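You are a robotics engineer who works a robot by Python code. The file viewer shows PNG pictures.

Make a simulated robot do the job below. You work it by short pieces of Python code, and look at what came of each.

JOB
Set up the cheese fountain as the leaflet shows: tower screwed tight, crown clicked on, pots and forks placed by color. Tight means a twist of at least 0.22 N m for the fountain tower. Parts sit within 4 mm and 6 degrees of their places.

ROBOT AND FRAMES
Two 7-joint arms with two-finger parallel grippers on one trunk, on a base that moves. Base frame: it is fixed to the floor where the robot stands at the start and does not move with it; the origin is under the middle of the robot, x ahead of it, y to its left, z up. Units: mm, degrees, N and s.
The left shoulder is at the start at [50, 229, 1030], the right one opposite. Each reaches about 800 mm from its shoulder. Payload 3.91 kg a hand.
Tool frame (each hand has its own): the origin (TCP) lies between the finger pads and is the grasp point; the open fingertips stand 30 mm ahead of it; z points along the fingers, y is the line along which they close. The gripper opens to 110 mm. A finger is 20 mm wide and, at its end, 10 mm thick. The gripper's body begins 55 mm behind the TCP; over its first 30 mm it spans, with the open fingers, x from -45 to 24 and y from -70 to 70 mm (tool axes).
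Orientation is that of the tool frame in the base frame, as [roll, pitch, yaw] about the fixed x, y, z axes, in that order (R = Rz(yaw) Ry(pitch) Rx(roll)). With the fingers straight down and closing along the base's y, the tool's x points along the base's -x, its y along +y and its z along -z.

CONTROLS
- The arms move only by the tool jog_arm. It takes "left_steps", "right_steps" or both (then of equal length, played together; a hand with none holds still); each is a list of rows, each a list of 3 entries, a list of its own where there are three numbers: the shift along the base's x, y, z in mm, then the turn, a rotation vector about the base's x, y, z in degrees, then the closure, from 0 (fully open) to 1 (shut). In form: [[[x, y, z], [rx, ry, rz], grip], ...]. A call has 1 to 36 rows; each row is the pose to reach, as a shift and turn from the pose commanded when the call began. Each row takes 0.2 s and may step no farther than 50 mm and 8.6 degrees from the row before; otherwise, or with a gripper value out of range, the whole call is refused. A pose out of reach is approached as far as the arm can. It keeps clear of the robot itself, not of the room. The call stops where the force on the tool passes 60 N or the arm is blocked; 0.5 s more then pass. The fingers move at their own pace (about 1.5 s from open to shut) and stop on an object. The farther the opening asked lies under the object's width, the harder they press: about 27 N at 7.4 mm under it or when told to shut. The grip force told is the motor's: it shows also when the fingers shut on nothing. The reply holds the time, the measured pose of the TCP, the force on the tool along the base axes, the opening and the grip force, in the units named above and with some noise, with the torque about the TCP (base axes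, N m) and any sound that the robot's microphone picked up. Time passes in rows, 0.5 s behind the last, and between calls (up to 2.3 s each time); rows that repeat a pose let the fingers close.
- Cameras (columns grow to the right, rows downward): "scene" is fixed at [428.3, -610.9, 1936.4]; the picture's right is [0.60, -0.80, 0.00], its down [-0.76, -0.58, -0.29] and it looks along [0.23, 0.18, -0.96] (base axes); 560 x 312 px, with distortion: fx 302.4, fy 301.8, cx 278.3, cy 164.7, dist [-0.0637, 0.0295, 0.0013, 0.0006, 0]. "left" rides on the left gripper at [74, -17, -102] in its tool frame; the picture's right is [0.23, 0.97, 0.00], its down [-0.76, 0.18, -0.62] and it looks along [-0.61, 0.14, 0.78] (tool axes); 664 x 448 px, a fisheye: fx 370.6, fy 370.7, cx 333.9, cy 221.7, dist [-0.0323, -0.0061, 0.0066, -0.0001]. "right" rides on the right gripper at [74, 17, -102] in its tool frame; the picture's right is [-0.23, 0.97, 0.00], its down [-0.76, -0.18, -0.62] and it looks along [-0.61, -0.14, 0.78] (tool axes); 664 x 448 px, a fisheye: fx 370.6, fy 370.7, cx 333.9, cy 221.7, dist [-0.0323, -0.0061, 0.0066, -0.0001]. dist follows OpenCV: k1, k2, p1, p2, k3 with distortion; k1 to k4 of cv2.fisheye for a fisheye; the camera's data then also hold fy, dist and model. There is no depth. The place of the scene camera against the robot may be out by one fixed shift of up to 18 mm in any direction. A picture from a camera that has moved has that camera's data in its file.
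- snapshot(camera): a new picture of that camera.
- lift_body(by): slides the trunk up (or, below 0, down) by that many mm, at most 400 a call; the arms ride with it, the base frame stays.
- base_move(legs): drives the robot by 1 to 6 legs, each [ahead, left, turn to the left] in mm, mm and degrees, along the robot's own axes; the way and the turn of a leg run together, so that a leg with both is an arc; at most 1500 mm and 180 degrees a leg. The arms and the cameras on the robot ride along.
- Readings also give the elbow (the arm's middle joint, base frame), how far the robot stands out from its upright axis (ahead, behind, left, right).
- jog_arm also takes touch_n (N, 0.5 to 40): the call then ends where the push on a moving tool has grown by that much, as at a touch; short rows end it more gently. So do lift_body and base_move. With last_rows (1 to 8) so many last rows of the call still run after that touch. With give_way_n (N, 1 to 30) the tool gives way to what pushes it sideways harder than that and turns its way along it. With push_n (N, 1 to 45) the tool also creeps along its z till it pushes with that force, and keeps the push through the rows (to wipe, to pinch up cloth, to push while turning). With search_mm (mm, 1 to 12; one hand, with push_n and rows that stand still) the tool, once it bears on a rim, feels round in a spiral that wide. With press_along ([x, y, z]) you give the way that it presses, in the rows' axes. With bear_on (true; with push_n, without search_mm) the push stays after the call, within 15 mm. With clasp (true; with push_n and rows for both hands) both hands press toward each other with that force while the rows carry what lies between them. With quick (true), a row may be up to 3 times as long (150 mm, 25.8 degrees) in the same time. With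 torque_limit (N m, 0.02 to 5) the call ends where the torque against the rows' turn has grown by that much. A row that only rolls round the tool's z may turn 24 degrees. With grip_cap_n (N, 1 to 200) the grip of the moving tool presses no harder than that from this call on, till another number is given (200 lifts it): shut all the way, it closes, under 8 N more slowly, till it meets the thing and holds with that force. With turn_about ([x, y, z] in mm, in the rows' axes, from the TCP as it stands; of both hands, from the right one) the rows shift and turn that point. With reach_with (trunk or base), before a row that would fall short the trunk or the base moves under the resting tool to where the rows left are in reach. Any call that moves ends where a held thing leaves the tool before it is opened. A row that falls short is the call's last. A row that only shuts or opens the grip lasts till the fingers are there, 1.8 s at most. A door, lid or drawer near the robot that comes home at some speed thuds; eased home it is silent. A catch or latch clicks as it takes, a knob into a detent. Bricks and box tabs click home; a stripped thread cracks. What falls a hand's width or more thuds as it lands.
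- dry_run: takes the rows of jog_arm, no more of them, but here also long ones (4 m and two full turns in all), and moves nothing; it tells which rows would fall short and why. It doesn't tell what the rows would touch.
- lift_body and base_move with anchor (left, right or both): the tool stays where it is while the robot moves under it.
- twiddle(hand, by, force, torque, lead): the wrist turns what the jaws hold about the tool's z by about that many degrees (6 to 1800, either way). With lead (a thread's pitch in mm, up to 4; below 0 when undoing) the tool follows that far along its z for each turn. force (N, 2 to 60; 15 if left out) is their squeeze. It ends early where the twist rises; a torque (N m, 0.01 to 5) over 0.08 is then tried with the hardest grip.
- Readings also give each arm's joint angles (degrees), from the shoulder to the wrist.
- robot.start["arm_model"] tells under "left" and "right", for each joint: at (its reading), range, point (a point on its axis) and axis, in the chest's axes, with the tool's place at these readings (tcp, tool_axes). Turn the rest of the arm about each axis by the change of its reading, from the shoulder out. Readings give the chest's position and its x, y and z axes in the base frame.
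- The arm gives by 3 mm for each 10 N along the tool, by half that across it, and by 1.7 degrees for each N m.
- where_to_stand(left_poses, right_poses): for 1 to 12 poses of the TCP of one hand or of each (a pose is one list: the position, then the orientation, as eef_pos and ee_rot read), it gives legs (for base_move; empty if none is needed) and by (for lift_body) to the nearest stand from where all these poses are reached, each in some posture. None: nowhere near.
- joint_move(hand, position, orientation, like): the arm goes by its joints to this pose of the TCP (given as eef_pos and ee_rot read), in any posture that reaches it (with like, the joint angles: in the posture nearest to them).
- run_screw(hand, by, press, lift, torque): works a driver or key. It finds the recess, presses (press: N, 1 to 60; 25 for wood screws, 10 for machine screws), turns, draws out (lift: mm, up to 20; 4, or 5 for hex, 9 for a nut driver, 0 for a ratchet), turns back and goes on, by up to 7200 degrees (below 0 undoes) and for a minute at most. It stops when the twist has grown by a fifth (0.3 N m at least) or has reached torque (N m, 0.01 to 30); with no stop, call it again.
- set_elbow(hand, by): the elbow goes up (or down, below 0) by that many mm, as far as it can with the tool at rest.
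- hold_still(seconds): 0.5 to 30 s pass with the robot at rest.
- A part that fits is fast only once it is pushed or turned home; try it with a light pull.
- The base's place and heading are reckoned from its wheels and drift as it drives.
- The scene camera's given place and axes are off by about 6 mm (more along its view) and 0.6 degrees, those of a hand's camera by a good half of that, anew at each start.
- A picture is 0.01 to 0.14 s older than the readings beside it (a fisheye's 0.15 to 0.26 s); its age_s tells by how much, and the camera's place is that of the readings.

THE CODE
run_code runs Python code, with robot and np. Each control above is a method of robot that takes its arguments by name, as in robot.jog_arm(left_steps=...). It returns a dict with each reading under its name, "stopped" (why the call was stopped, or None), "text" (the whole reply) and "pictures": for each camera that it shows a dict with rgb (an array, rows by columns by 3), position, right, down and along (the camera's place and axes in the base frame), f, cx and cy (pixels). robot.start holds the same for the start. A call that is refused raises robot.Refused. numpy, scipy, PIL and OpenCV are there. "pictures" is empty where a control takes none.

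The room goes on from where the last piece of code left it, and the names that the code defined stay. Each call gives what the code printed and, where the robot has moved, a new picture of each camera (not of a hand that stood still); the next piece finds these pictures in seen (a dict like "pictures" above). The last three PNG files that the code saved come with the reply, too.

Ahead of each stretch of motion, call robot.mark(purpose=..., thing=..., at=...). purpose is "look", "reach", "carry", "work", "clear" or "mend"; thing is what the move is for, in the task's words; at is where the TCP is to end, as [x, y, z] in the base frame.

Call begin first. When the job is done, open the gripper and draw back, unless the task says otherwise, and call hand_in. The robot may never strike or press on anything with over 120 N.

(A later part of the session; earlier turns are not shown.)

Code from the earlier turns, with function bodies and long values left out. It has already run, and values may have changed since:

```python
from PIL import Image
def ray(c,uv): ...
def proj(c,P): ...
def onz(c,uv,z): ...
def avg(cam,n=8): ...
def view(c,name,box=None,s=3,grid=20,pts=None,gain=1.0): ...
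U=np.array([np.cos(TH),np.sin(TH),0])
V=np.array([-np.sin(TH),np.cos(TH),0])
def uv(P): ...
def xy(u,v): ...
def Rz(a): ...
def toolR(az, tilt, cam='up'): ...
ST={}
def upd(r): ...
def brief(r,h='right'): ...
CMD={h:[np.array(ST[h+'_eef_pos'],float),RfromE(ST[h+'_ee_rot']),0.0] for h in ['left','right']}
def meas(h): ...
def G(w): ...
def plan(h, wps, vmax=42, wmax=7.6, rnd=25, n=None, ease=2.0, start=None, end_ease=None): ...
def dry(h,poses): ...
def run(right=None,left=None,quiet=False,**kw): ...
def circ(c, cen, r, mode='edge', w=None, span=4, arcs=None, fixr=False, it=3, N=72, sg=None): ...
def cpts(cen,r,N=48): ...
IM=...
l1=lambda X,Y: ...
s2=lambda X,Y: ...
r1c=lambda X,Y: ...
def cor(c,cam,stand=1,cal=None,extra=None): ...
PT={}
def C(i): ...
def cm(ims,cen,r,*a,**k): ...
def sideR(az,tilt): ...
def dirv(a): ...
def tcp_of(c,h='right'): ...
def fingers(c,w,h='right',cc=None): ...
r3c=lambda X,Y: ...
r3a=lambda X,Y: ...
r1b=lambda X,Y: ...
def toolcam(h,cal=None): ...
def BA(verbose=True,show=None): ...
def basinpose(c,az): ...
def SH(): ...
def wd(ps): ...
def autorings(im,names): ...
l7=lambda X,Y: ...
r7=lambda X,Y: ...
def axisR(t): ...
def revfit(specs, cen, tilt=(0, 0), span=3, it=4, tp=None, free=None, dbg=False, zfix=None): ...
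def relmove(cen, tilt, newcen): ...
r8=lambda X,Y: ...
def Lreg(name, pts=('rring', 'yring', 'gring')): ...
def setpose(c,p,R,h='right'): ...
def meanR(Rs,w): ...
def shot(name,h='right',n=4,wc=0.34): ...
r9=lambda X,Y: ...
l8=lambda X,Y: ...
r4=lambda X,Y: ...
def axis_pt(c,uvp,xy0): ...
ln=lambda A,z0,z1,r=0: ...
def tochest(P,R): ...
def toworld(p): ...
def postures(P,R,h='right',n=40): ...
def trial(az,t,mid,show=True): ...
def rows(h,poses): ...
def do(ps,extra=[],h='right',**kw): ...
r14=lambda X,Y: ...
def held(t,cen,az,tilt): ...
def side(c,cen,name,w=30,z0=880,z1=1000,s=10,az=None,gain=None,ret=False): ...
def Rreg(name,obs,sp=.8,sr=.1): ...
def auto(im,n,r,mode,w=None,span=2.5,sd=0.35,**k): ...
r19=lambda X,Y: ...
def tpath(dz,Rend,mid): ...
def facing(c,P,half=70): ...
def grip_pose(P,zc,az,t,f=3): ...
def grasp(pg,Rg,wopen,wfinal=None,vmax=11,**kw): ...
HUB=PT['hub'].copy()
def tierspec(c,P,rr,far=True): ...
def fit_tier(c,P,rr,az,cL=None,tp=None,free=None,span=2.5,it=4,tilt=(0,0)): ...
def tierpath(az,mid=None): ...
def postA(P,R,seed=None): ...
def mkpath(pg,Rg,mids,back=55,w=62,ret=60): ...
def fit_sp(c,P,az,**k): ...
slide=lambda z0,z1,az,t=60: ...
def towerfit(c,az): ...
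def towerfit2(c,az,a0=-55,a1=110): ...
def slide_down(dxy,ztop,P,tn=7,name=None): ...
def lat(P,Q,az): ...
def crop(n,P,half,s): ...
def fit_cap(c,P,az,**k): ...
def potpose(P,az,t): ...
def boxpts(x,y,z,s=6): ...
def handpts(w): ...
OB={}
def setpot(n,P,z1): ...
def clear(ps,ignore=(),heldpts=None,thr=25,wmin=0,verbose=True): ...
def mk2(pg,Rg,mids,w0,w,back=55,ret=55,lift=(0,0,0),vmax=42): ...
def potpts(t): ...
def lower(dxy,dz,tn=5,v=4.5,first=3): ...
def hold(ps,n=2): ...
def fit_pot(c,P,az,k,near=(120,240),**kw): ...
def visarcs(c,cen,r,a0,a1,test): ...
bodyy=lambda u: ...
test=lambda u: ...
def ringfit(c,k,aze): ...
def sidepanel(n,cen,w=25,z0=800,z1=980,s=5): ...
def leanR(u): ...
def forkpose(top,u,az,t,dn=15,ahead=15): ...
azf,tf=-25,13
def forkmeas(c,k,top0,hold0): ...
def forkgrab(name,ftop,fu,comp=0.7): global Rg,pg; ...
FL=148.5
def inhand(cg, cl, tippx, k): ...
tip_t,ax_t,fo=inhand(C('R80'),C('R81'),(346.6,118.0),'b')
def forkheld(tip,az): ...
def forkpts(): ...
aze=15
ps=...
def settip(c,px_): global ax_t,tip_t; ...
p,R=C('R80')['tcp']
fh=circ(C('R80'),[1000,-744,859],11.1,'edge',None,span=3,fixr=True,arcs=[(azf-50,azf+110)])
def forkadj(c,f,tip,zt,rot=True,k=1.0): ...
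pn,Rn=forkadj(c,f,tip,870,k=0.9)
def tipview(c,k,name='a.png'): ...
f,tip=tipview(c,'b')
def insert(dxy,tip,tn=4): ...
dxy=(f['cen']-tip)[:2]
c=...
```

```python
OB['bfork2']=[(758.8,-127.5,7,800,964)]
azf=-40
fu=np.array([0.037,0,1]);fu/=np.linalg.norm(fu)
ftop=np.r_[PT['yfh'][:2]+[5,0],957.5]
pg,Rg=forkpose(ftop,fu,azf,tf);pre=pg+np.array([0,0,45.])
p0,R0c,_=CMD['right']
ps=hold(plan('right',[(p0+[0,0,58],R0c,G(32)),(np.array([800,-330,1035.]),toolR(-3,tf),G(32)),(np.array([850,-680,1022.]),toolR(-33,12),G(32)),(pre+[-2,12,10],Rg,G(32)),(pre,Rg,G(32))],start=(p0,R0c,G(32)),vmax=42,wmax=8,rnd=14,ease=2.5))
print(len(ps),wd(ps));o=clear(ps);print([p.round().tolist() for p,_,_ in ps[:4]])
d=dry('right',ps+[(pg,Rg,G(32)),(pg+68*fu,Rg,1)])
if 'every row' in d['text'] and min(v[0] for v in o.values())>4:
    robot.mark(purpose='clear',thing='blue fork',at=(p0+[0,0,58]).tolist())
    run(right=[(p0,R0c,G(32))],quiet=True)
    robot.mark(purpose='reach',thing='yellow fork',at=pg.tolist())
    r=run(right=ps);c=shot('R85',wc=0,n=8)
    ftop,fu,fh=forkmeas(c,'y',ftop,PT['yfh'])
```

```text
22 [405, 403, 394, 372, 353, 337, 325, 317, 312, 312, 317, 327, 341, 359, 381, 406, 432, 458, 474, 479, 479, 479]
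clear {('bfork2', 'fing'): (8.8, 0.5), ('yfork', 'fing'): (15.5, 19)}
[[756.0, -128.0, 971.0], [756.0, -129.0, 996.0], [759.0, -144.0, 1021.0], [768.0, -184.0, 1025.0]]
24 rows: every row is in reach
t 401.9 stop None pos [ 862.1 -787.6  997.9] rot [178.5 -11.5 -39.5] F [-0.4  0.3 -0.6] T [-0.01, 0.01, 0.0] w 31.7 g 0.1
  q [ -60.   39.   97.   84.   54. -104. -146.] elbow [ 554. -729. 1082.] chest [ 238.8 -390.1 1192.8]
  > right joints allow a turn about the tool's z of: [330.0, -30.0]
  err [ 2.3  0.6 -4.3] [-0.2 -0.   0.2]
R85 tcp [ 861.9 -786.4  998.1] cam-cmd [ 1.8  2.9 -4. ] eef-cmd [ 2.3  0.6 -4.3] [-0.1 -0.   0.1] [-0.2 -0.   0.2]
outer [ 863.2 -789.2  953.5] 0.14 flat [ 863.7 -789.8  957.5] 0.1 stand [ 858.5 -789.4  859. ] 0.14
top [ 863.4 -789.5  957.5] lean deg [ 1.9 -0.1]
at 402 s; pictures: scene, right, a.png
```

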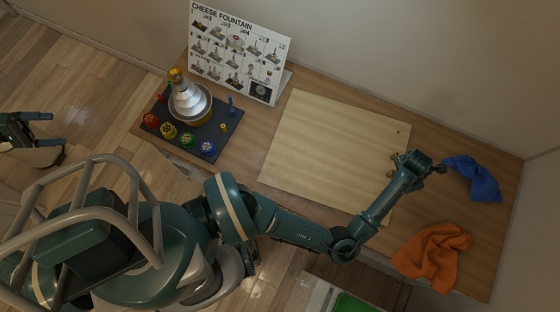

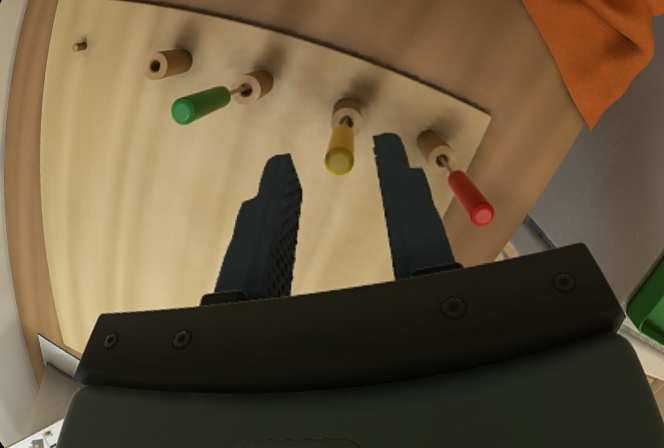

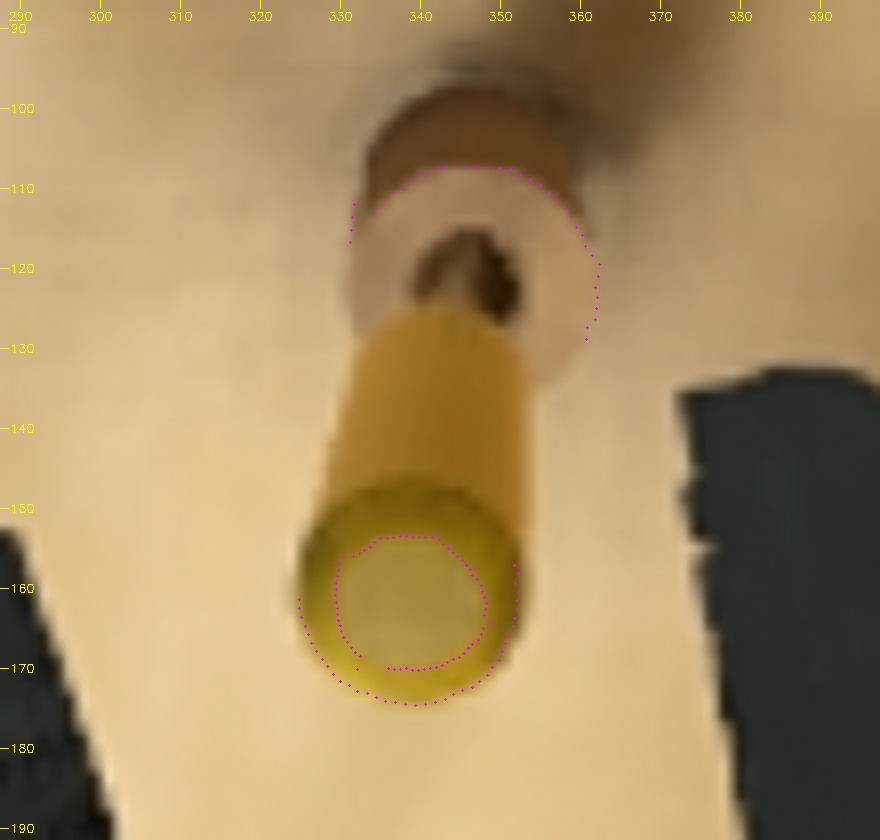

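```python
def forkin(cg,hold0):
    global tip_t,ax_t
    p,R=cg['tcp']
    fh=circ(cg,hold0,11.1,'edge',None,span=3,fixr=True,arcs=[(azf-50,azf+110)])
    fo=circ(cg,np.r_[(p+15*R[:,2])[:2]+[0.5,0],953.5],6.5,'edge',None,span=2.2,fixr=True,arcs=[(azf-45,azf+45),(azf+140,azf+215)])
    tip=np.r_[fh['cen'][:2],809.];a=fo['cen']-tip;a/=np.linalg.norm(a);tip_t=R.T@(tip-p);ax_t=R.T@a
    print('stand',fh['cen'],round(fh['res'],2),'handle',fo['cen'],round(fo['res'],2),'lean',np.degrees(a[:2]),'tip_t',tip_t,'handle_t',R.T@(fo['cen']-p))
    view(cg,'c.png',(290,90,390,230),6,grid=10,gain=1.3,pts=np.r_[fh['pts'],fo['pts']]);return a
r=forkgrab('yellow fork',ftop,fu);c=shot('R86',wc=0,n=6)
F=np.array(r['right_wrist_force']);a=forkin(c,fh)
OB.pop('yfork',None);aze=15
pe,Re=forkheld(np.r_[PT['yh'][:2]+[1,0],874],aze)
p0,R0c,_=CMD['right']
up=plan('right',[(p0+56*a,R0c)],vmax=17,ease=2,end_ease=0.01)
ps=hold(up+plan('right',[(p0+76*a,R0c),(p0+[-15,70,84],toolR(-32,tf)),(np.array([765,-340,1042.]),toolR(3,tf)),(pe+[8,-25,9],Re),(pe,Re)],start=up[-1],vmax=40,wmax=7,rnd=14,ease=1.5,end_ease=4))
print(len(ps),wd(ps));print([(p-p0).round(1).tolist() for p,_,_ in ps[:8]]);o=clear(ps,ignore=['yfh'],heldpts=forkpts(),wmin=12)
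clear([(pe-[0,0,k],Re,G(32)) for k in (0,30,62)])
d=dry('right',ps+[(pe-[0,0,30],Re,1),(pe-[0,0,66],Re,1)])
if 9<r['right_width']<14 and np.linalg.norm(F)<4 and 'every row' in d['text'] and min(v[0] for v in o.values())>5 and np.hypot(*np.degrees(a[:2]))<3.5:
    robot.mark(purpose='carry',thing='yellow fork',at=(pe-[0,0,60]).tolist())
    r=run(right=ps);c=shot('R87',wc=0,n=12);f,tip=tipview(c,'y')
```

```text
10 rows: every row is in reach
t 404.5 stop None pos [ 859.3 -789.4  957.8] rot [178.8 -11.6 -39.5] F [ 0.  -0.6  0.9] T [0.0, 0.0, 0.03] w 11.8 g 27.3
  q [ -57.   36.   92.   83.   52.  -98. -146.] elbow [ 545. -726. 1062.] chest [ 238.8 -390.1 1192.8]
  > right joints allow a turn about the tool's z of: [360.0, -30.0]
  err [-0.1 -0.8 -2.3] [-0.2 -0.1  0.3]
R86 tcp [ 860.4 -788.7  957.9] cam-cmd [ 2.1  0.6 -2.1] eef-cmd [-0.1 -0.8 -2.3] [-0.2  0.   0.3] [-0.2 -0.1  0.3]
stand [ 857.4 -790.3  859. ] 0.07 handle [ 862.4 -789.9  953.5] 0.32 lean [2.  0.1] tip_t [-31.1  -0.  145.7] handle_t [ 1.4 -0.5  4.8]
28 [481, 481, 480, 480, 481, 479, 458, 426, 399, 373, 350, 329, 311, 297, 286, 280, 278, 281, 284, 289, 298, 311, 326, 338, 347, 349, 349, 349]
[[0.1, 0.0, 3.5], [0.5, 0.0, 14.0], [1.0, 0.1, 28.1], [1.5, 0.1, 42.1], [2.0, 0.1, 56.0], [1.7, 2.8, 66.5], [-4.2, 27.4, 79.0], [-13.4, 64.1, 83.0]]
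clear {('yh', 'held'): (10.0, 25)}
clear {}
30 rows: every row is in reach
t 410.2 stop None pos [ 682.5 -139.8 1020.6] rot [-179.8  -13.    15.1] F [-0.7  0.3 -0.2] T [-0.01, 0.0, 0.01] w 11.8 g 27.0
  q [-53. 129.  47. 118.  92. -72. -74.] elbow [ 749. -416. 1305.] chest [ 237.3 -389.9 1194.2]
  > right joints allow a turn about the tool's z of: [250.0, -90.0]
  err [ 0.9  1.7 -2.3] [0.  0.  0.1]
R87 tcp [ 682.5 -140.1 1020.7] cam-cmd [ 1.   1.1 -2.2] eef-cmd [ 0.9  1.7 -2.3] [ 0.   0.1 -0.1] [0.  0.  0.1]
holder [ 684.9 -141.1  863.7] 0.1 tip [ 684.7 -139.   871.8] lean [ 0.1 -0. ] holder-tip [0.19, -2.1]
at 410 s; pictures: scene, right, c.png, a.png
```

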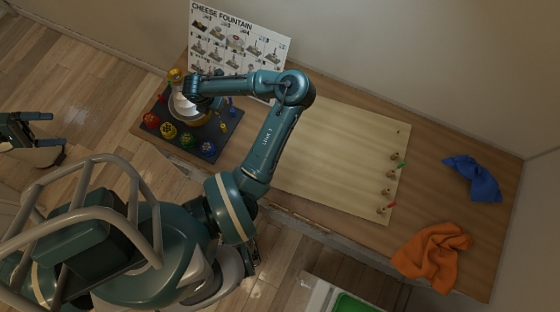

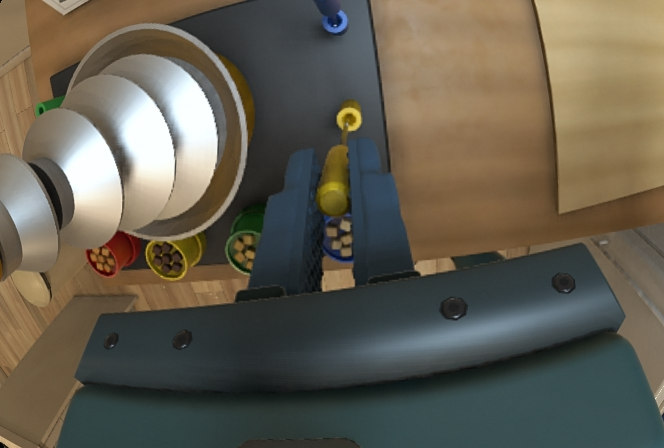

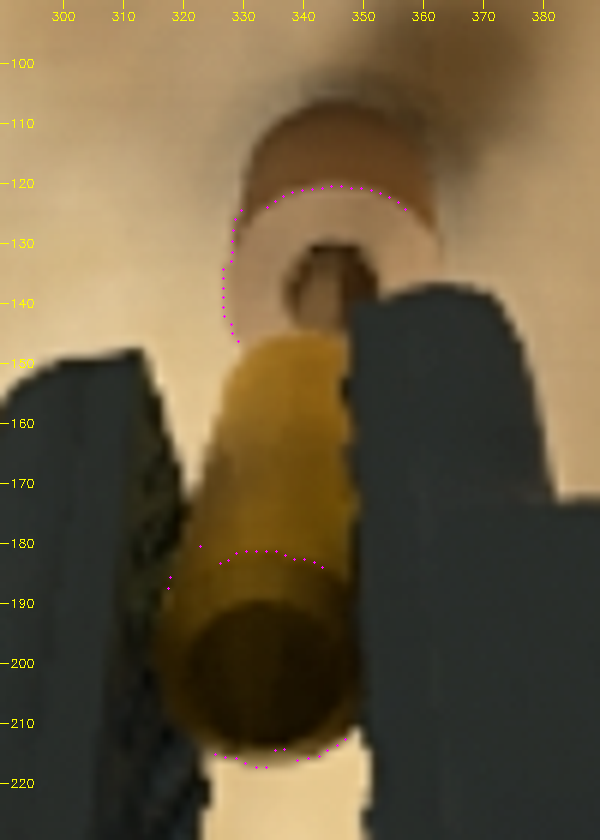

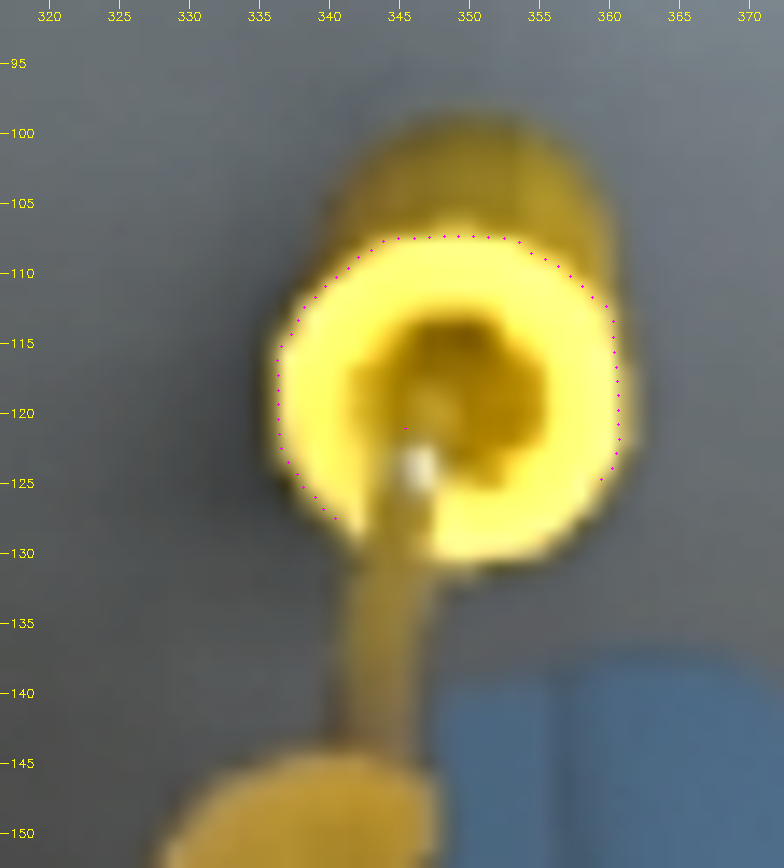

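```python
tip=settip(c,(345.4,120.3))
pn,Rn=forkadj(c,f,tip,868.5,rot=False,k=0.9)
r=do(hold(plan('right',[(pn,Rn)],n=2,ease=1)));c=shot('R88',wc=0,n=12)
f,tip=tipview(c,'y')
dxy=(f['cen']-tip)[:2]
if np.linalg.norm(dxy)<1.3:
    r=insert(dxy*0.7,tip);c=shot('R89',wc=0,n=8);print('tip',c['tcp'][0]+c['tcp'][1]@tip_t)
    view(c,'b.png',(290,90,390,220),6,grid=10,gain=1.3)
```

```text
tip [ 685.3 -138.9  871.8] lean [-0.2 -0. ]
tip shift [-0.4 -1.9 -3.3]
4 rows: every row is in reach
t 411.1 stop None pos [ 682.2 -142.6 1018.2] rot [-179.8  -13.    15.1] F [ 0.6 -0.4 -0.4] T [0.02, 0.03, -0.01] w 11.8 g 27.1
  q [-53. 128.  46. 118.  91. -72. -74.] elbow [ 750. -414. 1305.] chest [ 237.3 -389.8 1194.2]
  > right joints allow a turn about the tool's z of: [240.0, -90.0]
  err [ 1.   0.9 -1.5] [0.  0.  0.1]
R88 tcp [ 681.9 -143.2 1017.3] cam-cmd [ 0.4 -0.3 -3.3] eef-cmd [ 1.   0.9 -1.5] [0.1 0.  0. ] [0.  0.  0.1]
holder [ 685.5 -141.6  863.7] 0.1 tip [ 684.7 -141.9  868.3] lean [-0.2 -0.1] holder-tip [0.82, 0.32]
14 rows: every row is in reach
t 414.8 stop stopped in row 14 (right hand): the force on the tool changed by as much as was asked; the commanded pose now lies on the row's line, as far along as the tool got pos [ 682.6 -142.6  962.9] rot [-179.8  -13.    15.1] F [ 0.2 -0.2  0.7] T [0.02, 0.0, -0.04] w 11.8 g 27.1
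  q [-57. 132.  40. 117.  86. -63. -70.] elbow [ 748. -392. 1299.] chest [ 238.4 -390.3 1191.4]
  > right joints allow a turn about the tool's z of: [240.0, -100.0]
  > stopped in row 14 (right hand): the force on the tool changed by as much as was asked; the commanded pose now lies on the row's line, as far along as the tool got
  err [0.8 0.7 1.9] [0.  0.  0.1]
R89 tcp [ 683.  -142.9  962.2] cam-cmd [ 0.8 -0.6 -1.4] eef-cmd [0. 0. 0.] [-0.  -0.1 -0.1] [0. 0. 0.]
tip [ 685.9 -141.7  813.3]
at 415 s; pictures: scene, right, a.png, b.png
```

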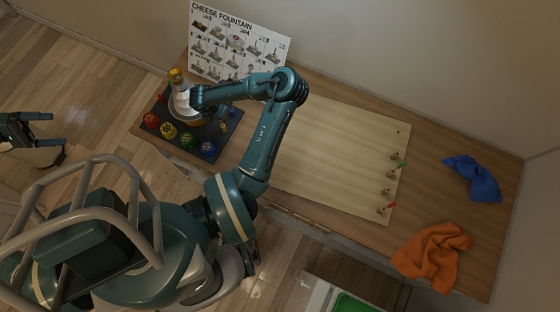

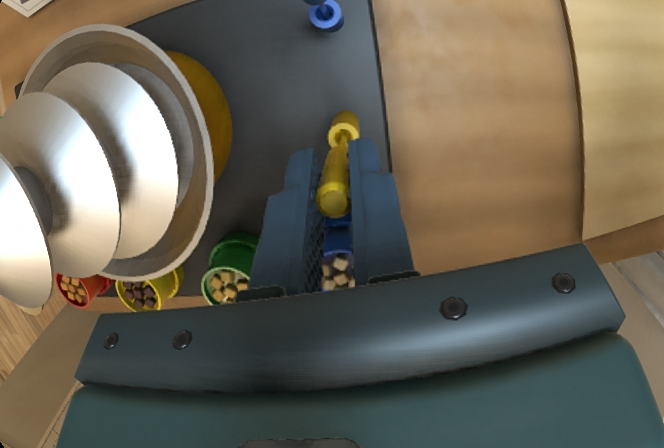

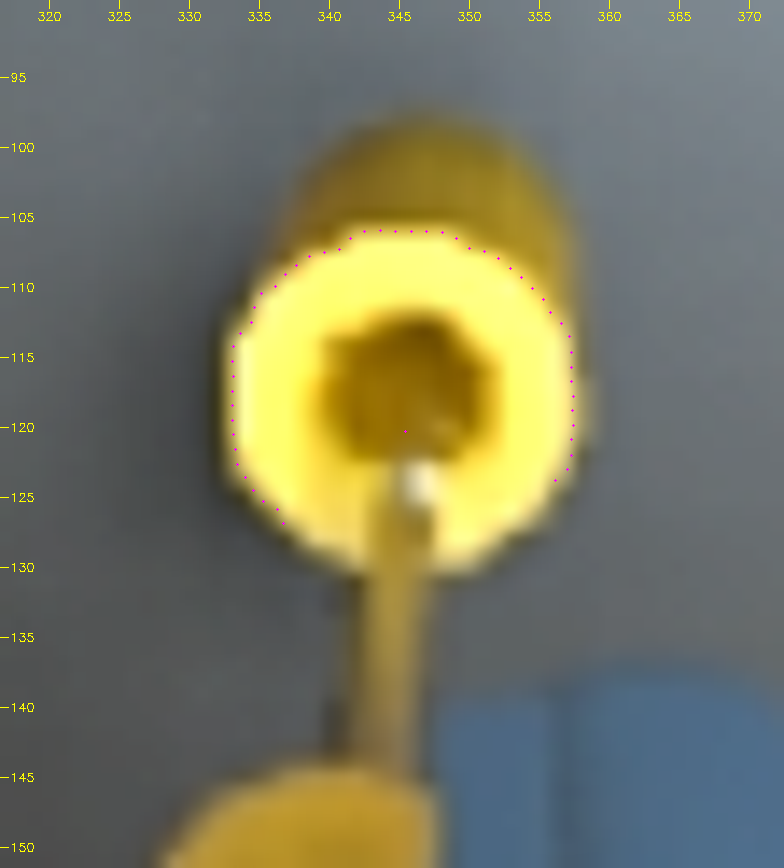

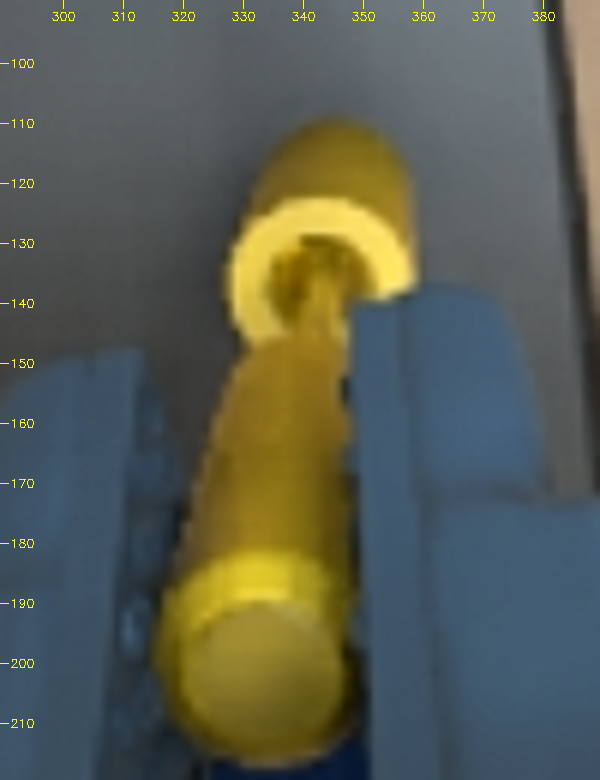

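```python
OB['yfork2']=[(685.5,-141.7,7,800,964)];OB['bfork2']=[(758.8,-127.5,12,800,964)]
azf=-35;tf=15
fu=np.array([0.035,0,1]);fu/=np.linalg.norm(fu)
ftop=np.array([933.6,-766.5,957.5])
pg,Rg=forkpose(ftop,fu,azf,tf);pre=pg+np.array([0,0,47.])
p0,R0c,_=CMD['right']
ps=hold(plan('right',[(p0+[0,0,58],R0c,G(32)),(np.array([785,-330,1035.]),toolR(-3,14),G(32)),(np.array([905,-660,1024.]),toolR(-29,13),G(32)),(pre+[-3,12,10],Rg,G(32)),(pre,Rg,G(32))],start=(p0,R0c,G(32)),vmax=42,wmax=8,rnd=14,ease=2.5))
print(len(ps),wd(ps));o=clear(ps);print([p.round().tolist() for p,_,_ in ps[:4]])
d=dry('right',ps+[(pg,Rg,G(32)),(pg+68*fu,Rg,1)])
if 'every row' in d['text'] and min(v[0] for v in o.values())>4:
    robot.mark(purpose='clear',thing='yellow fork',at=(p0+[0,0,58]).tolist())
    run(right=[(p0,R0c,G(32))],quiet=True)
    robot.mark(purpose='reach',thing='green fork',at=pg.tolist())
    r=run(right=ps);c=shot('R90',wc=0,n=8)
    ftop,fu,fh=forkmeas(c,'g',ftop,PT['gfh'])
# reach at the far holders for a base shifted along the counter
for sh in (0,45,60):
    for n,az in (('gh',69),('gh',55),('rh',74),('rh',55)):
        R=toolR(az,15);print(sh,n,az,[wd([(np.r_[PT[n][:2],zz]-4*dirv(az)-sh*V,R,0)])[0] for zz in (961,1023)],end=' | ')
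    print()
R=toolR(60,15);postA(np.r_[PT['gh'][:2],961]-4*dirv(60)-50*V,R)
print(ST['robot x, y, heading'],uv(ST['robot x, y, heading'][:2]),[ (k,v) for k,v in ST.items() if 'stands' in k])
```

```text
22 [351, 349, 342, 326, 313, 306, 303, 304, 306, 313, 325, 342, 362, 386, 412, 441, 468, 494, 511, 516, 516, 516]
clear {('yfork2', 'fing'): (8.8, 0.5), ('gfork', 'fing'): (16.6, 19)}
[[683.0, -143.0, 971.0], [683.0, -143.0, 997.0], [691.0, -157.0, 1021.0], [710.0, -193.0, 1025.0]]
24 rows: every row is in reach
t 419.9 stop None pos [ 931.3 -765.7 1003.6] rot [179.  -13.5 -34.5] F [ 0.3  0.7 -0.4] T [-0.01, -0.03, 0.0] w 32.3 g 0.0
  q [ -56.   51.   94.   72.   50. -100. -150.] elbow [ 617. -707. 1093.] chest [ 237.5 -389.9 1191.1]
  > right joints allow a turn about the tool's z of: [360.0, -20.0]
  err [ 0.9 -1.4 -0.5] [ 0.1 -0.2  0.3]
R90 tcp [ 931.8 -765.3 1003.1] cam-cmd [ 2.  -0.6 -1.5] eef-cmd [ 0.9 -1.4 -0.5] [ 0.2 -0.2  0.2] [ 0.1 -0.2  0.3]
outer [ 934.3 -767.6  953.5] 0.07 flat [ 934.6 -767.9  957.5] 0.07 stand [ 929.4 -767.9  859. ] 0.14
top [ 934.5 -767.8  957.5] lean deg [1.9 0. ]
0 gh 69 [615, 614] | 0 gh 55 [617, 615] | 0 rh 74 [580, 578] | 0 rh 55 [583, 581] | 
45 gh 69 [578, 576] | 45 gh 55 [579, 577] | 45 rh 74 [540, 538] | 45 rh 55 [542, 541] | 
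60 gh 69 [565, 564] | 60 gh 55 [566, 565] | 60 rh 74 [526, 525] | 60 rh 55 [529, 527] | 
    [  75.   16.  -64.   48.   57.  -83. -151.] [ 662. -226. 1122.]
    [  82.   18.  -81.   48.   72.  -76. -148.] [ 671. -228. 1152.]
    [  88.   18.  -98.   48.   86.  -70. -147.] [ 672. -226. 1180.]
    [  74.   15.  -62.   48. -125.   83.   28.] [ 660. -226. 1119.]
    [  81.   18.  -79.   48. -110.   77.   32.] [ 670. -228. 1148.]
    [ 88.  18. -96.  48. -95.  71.  33.] [ 672. -226. 1178.]
    [  95.   16. -115.   48.  -78.   63.   33.] [ 666. -221. 1209.]
    [ 103.   10. -138.   48.  -55.   55.   28.] [ 644. -208. 1244.]
[235.3, -387.9, 61.6] [ 157.7 -425.4] [('stands out', [594.0, 295.0, 523.0, 858.0])]
at 420 s; pictures: scene, right, a.png
```

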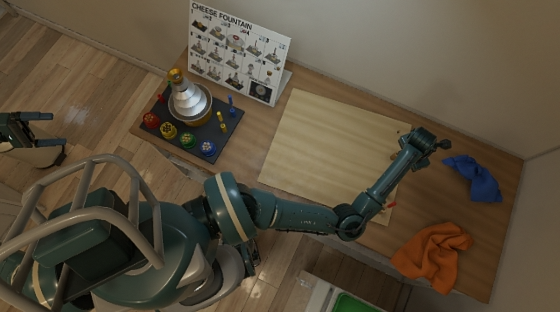

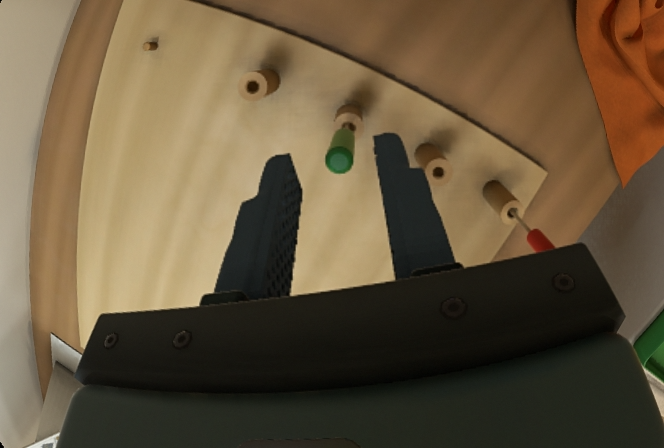

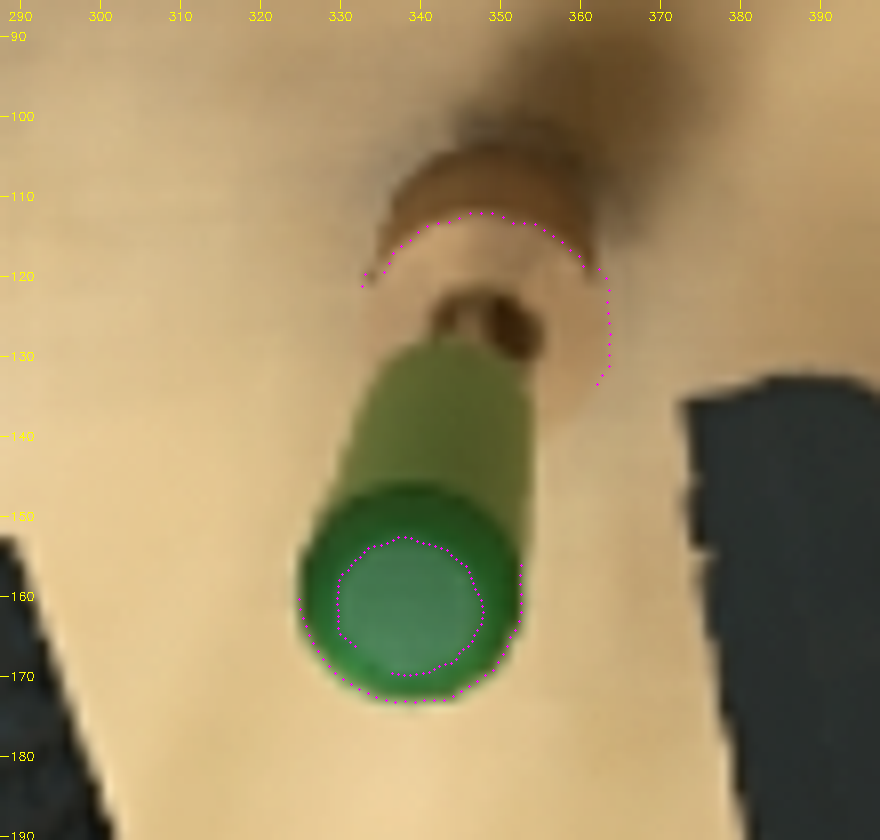

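```python
IM['L90']=('left',1,avg('left',12));cL=C('L90')
uvp=lambda u,v,z:np.r_[xy(u,v),z]
L=np.array([uvp(477,v,z) for z in (0,400,800) for v in np.arange(-500,120,20)])
view(cL,'a.png',(380,0,664,330),4,gain=1.5,pts=proj(cL,L))
print(uv(onz(cL,(624,278),0)),uv(onz(cL,(612,150),0)))
cs=C('S50');view(cs,'b.png',(100,100,380,312),5,gain=1.7,pts=proj(cs,L))
```

```text
[489.5  85.7] [ 477.5 -326.1]
at 420 s; pictures: a.png, b.png
```

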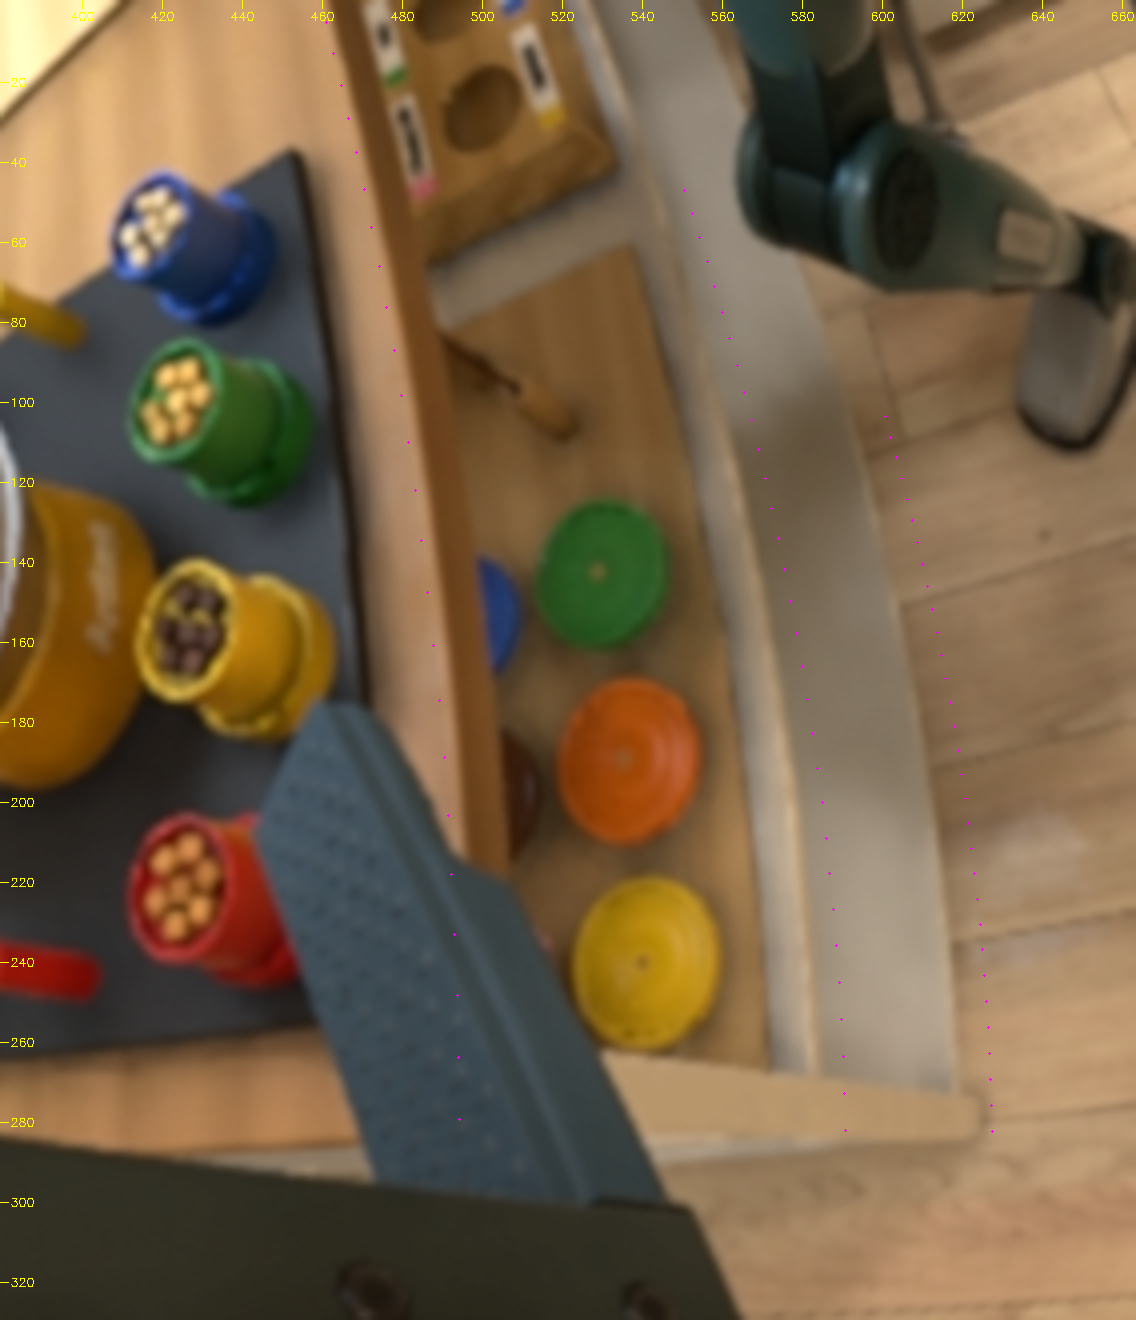

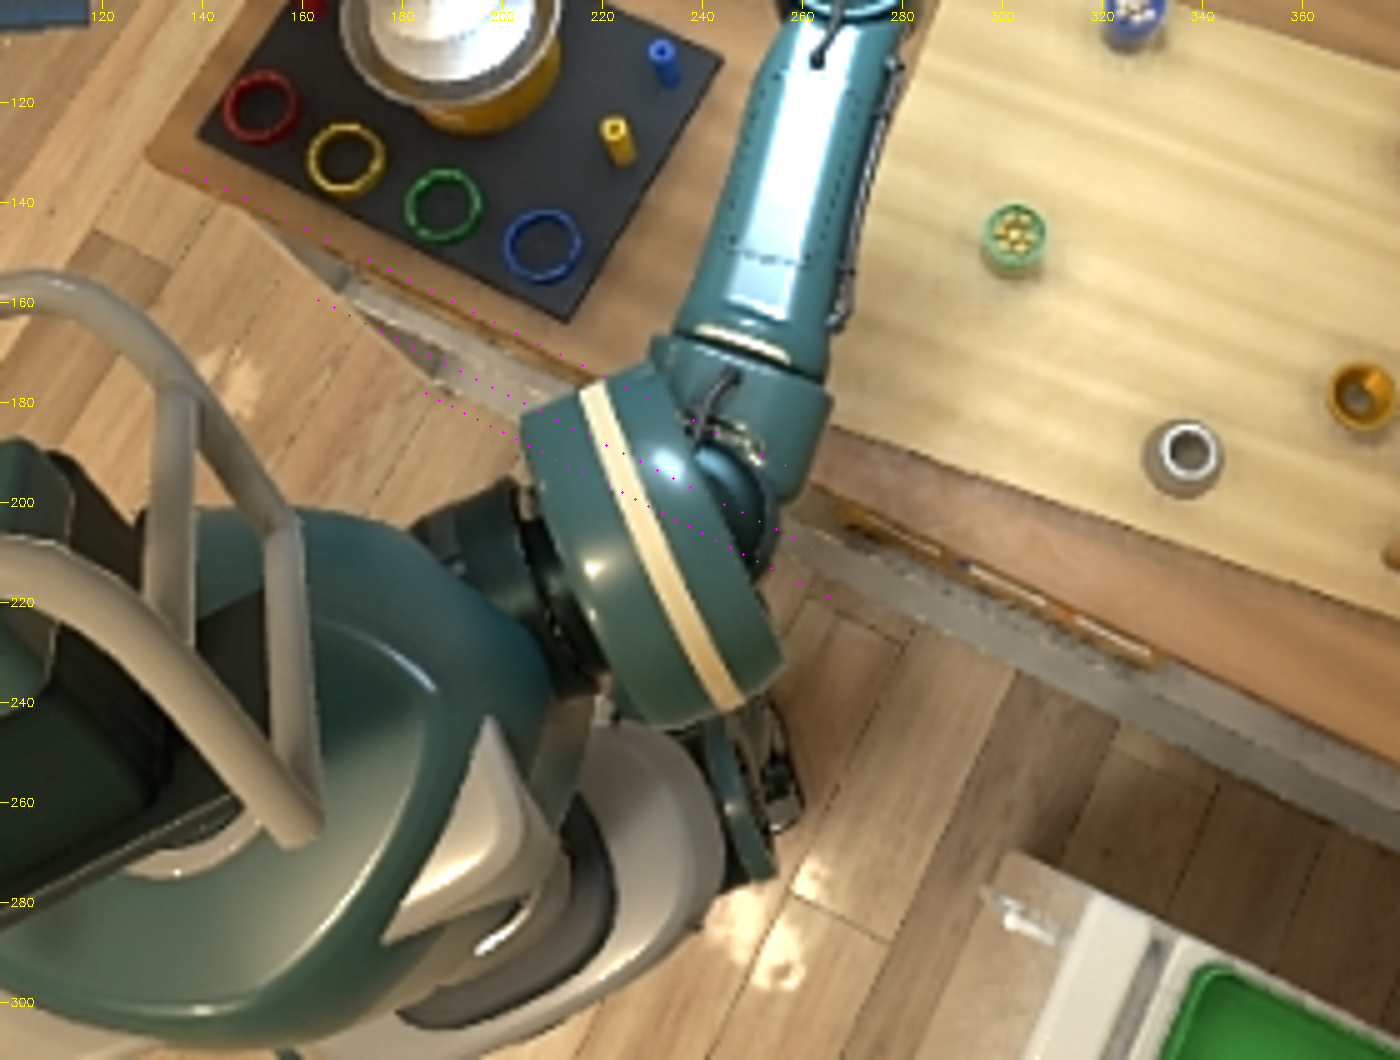

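```python
tf=13
r=forkgrab('green fork',ftop,fu);c=shot('R91',wc=0,n=6)
F=np.array(r['right_wrist_force']);a=forkin(c,fh)
OB.pop('gfork',None)
p0,R0c,_=CMD['right']
Rm=forkheld([0,0,0],5)[1]
up=plan('right',[(p0+56*a,R0c)],vmax=17,ease=2,end_ease=0.01)
ps=up+plan('right',[(p0+76*a,R0c),(p0+[-10,70,88],toolR(-28,tf)),(np.array([850,-340,1060.]),Rm)],start=up[-1],vmax=40,wmax=7,rnd=14,ease=1.5,end_ease=3)
print(len(ps),wd(ps));o=clear(ps,ignore=['gfh'],heldpts=forkpts(),wmin=12)
d=dry('right',ps)
def basestep(dv,du=0):
    b0=np.array(ST['robot x, y, heading'],float);w=dv*V+du*U;h=b0[2]
    leg=[float(w@dirv(h)),float(w@dirv(h+90)),0.0];m0={k:meas(k) for k in ('left','right')}
    r=upd(robot.base_move(legs=[leg]));b1=np.array(ST['robot x, y, heading'],float);print(leg,b0,b1);brief(r)
    Q=Rz(b1[2]-b0[2])
    for k in ('left','right'):
        CMD[k][0]=np.r_[b1[:2],0]+Q@(CMD[k][0]-np.r_[b0[:2],0]);CMD[k][1]=Q@CMD[k][1];print(k,meas(k)[0]-CMD[k][0])
    return r
if 9<r['right_width']<14 and np.linalg.norm(F)<4 and 'every row' in d['text'] and min([v[0] for v in o.values()]+[99])>5 and np.hypot(*np.degrees(a[:2]))<3.5:
    robot.mark(purpose='carry',thing='green fork',at=[float(PT['gh'][0]),float(PT['gh'][1]),962.])
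    r=run(right=ps)
    r=basestep(65,-3)
    c=shot('R92',wc=0,n=12);u=proj(c,c['tcp'][0]+c['tcp'][1]@tip_t);print(u)
    view(c,'a.png',(u[0]-28,u[1]-30,u[0]+28,u[1]+32),14,grid=5,gain=1.2,pts=[u])
```

```text
10 rows: every row is in reach
t 422.4 stop None pos [ 929.3 -765.6  957.1] rot [178.8 -11.6 -35. ] F [-0.3  0.6  0.3] T [0.02, 0.02, -0.02] w 11.9 g 27.1
  q [ -52.   49.   88.   69.   50.  -96. -150.] elbow [ 612. -700. 1078.] chest [ 237.5 -389.9 1191.1]
  > right joints allow a turn about the tool's z of: [360.0, -20.0]
  err [-1.4 -0.5 -0.8] [-0.  -0.3 -0.1]
R91 tcp [ 929.8 -766.   957. ] cam-cmd [-0.3 -1.3 -1. ] eef-cmd [-1.4 -0.5 -0.8] [-0.1 -0.3 -0.2] [-0.  -0.3 -0.1]
stand [ 928.3 -767.9  859. ] 0.14 handle [ 932.4 -767.7  953.5] 0.61 lean [1.6 0.1] tip_t [-29.9  -0.6 145. ] handle_t [ 2.3 -0.1  4. ]
19 [526, 525, 525, 525, 525, 524, 505, 479, 455, 434, 415, 398, 385, 374, 367, 364, 364, 366, 366]
clear {}
19 rows: every row is in reach
t 426.6 stop None pos [ 849.6 -340.4 1058.5] rot [179.8 -13.    5. ] F [-0.7  1.7  0.2] T [0.01, 0.03, 0.0] w 11.9 g 26.8
  q [ -44.   79.   60.  114.   76. -103. -111.] elbow [ 723. -620. 1153.] chest [ 237.2 -389.9 1191.8]
  > right joints allow a turn about the tool's z of: [280.0, -60.0]
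  err [-0.4 -0.4 -1.5] [ 0.  -0.1 -0. ]
[48.39947101434025, 43.4912773499703, 0.0] [ 235.3 -387.9   61.6] [ 220.5 -325.3   62. ]
t 428.3 stop None pos [ 832.6 -276.2 1057.5] rot [179.9 -13.1   5. ] F [ 0.1  0.3 -0.6] T [0.01, 0.05, -0.02] w 11.9 g 27.1
  q [ -44.   79.   60.  114.   76. -103. -111.] elbow [ 708. -558. 1152.] chest [ 220.6 -326.5 1191.3]
left [ 3.  -1.2  0.9]
right [-2.3 -3.1 -2.5]
R92 tcp [ 833.5 -276.5 1057.7] cam-cmd [-0.5 -3.6 -2. ] eef-cmd [-2.3 -3.1 -2.5] [ 0.1 -0.1 -0.5] [ 0.1 -0.2 -0.4]
[344.3 120.2]
at 428 s; pictures: scene, right, left, c.png, a.png
```

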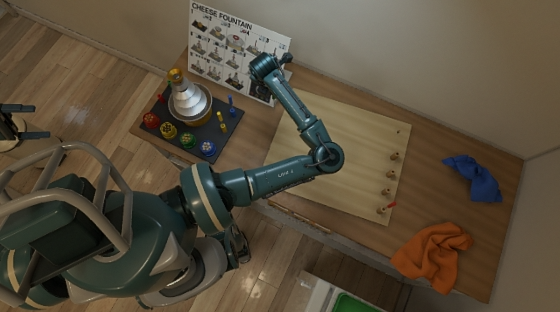

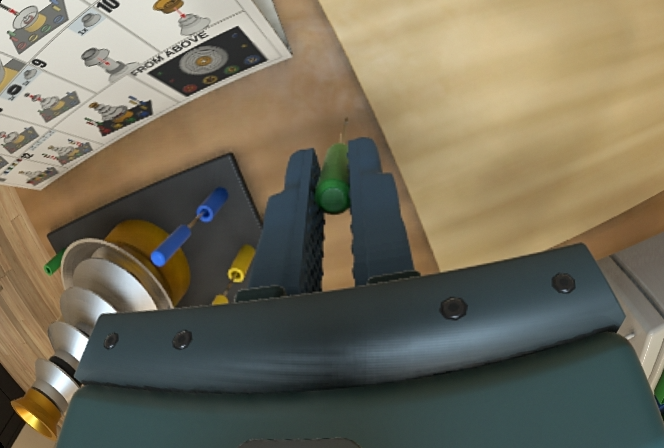

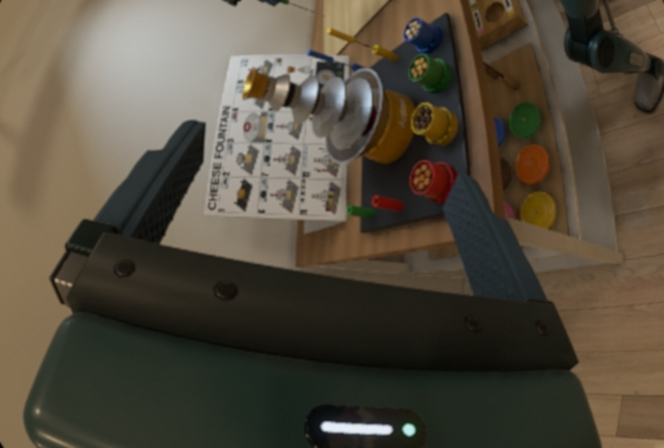

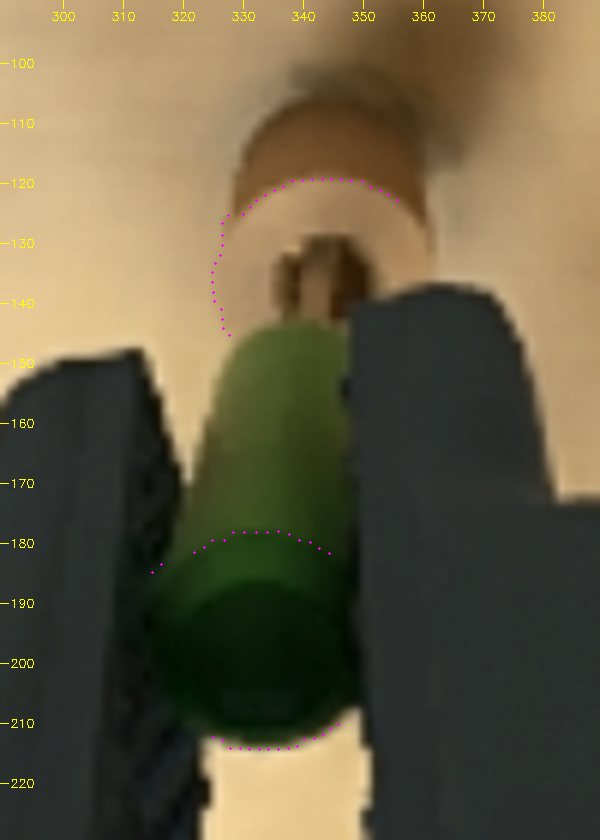

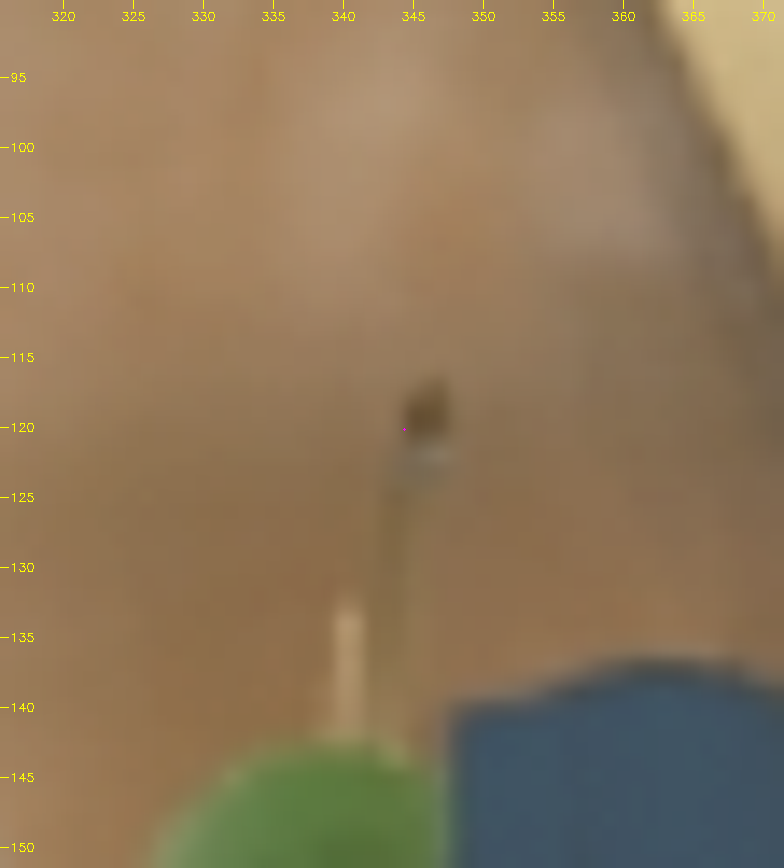

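```python
tip=settip(c,(344.4,118.7))
for n,w_ in [('bh',[-1,0,1]),('yh',[.6,.4,0]),('gh',[0,1,0])]:
    f=circ(c,PT[n],9.1,'in',w_,span=5,fixr=True);print(n,f['cen']-PT[n],round(f['res'],2))
xb,eb=revfit([(c,0,84.5,'ridge',None,[(-50,90)])],[HUB[0],HUB[1],901],tp=0.01,span=5,zfix=0.01)
aze=52
pe,Re=forkheld(np.r_[PT['gh'][:2]+[1,0],876],aze)
p0,R0c,_=CMD['right']
fr_=lambda az:forkheld([0,0,0],az)[1]
ps=hold(plan('right',[(np.array([828,-110,1062.]),fr_(20)),(np.array([822,35,1060.]),fr_(33)),(np.array([765,135,1048.]),fr_(45)),(pe+[18,-4,9],fr_(aze-1)),(pe,Re)],vmax=32,wmax=7,rnd=18,ease=3,end_ease=4))
print(len(ps),wd(ps));o=clear(ps,heldpts=forkpts(),wmin=12,thr=60)
clear([(pe-[0,0,k],Re,G(32)) for k in (0,30,62)],thr=60)
d=dry('right',ps+[(pe-[0,0,30],Re,1),(pe-[0,0,66],Re,1)])
postA(pe,Re)
```

```text
tip [ 838.  -276.   909.8] lean [-0.6 -0. ]
bh [0.8 1.9 0. ] 0.11
yh [0.8 1.6 0. ] 0.21
gh [-1.8  2.8  0. ] 0.91
fit [675.4  15.1 901. ] tilt [ 0. -0.] {} res [(32, 0.09)]
22 [369, 374, 382, 394, 408, 423, 439, 457, 475, 495, 515, 532, 543, 555, 567, 574, 574, 573, 572, 571, 571, 571]
clear {('gh', 'held'): (12.0, 19), ('fountain', 'body'): (43.5, 9), ('fountain', 'held'): (55.7, 12.5)}
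clear {('fountain', 'body'): (33.2, 2)}
24 rows: right hand would fall short: row 14, 15, 16, 17, 18, 19, 20, 21, 22, 23, 24 (row 14: joint 1, 2 at its end (1 is at the shoulder); short by 21.0 mm and 2.0 degrees; another posture of the arm reaches the last pose; with reach_with the robot looks for a place from which the rows are in reach)
    [  81.   17.  -62.   49.   59.  -93. -144.] [ 653. -161. 1152.]
    [  88.   20.  -79.   49.   74.  -86. -141.] [ 662. -166. 1182.]
    [  94.   20.  -96.   49.   88.  -79. -140.] [ 662. -167. 1212.]
    [  80.   17.  -59.   49. -124.   93.   35.] [ 651. -160. 1148.]
    [  87.   19.  -77.   49. -108.   87.   39.] [ 661. -166. 1178.]
    [ 94.  20. -95.  49. -93.  80.  40.] [ 662. -167. 1210.]
    [ 101.   18. -114.   49.  -76.   72.   39.] [ 654. -165. 1243.]
    [ 109.   13. -137.   49.  -54.   64.   35.] [ 632. -157. 1278.]
at 428 s; pictures: scene
```

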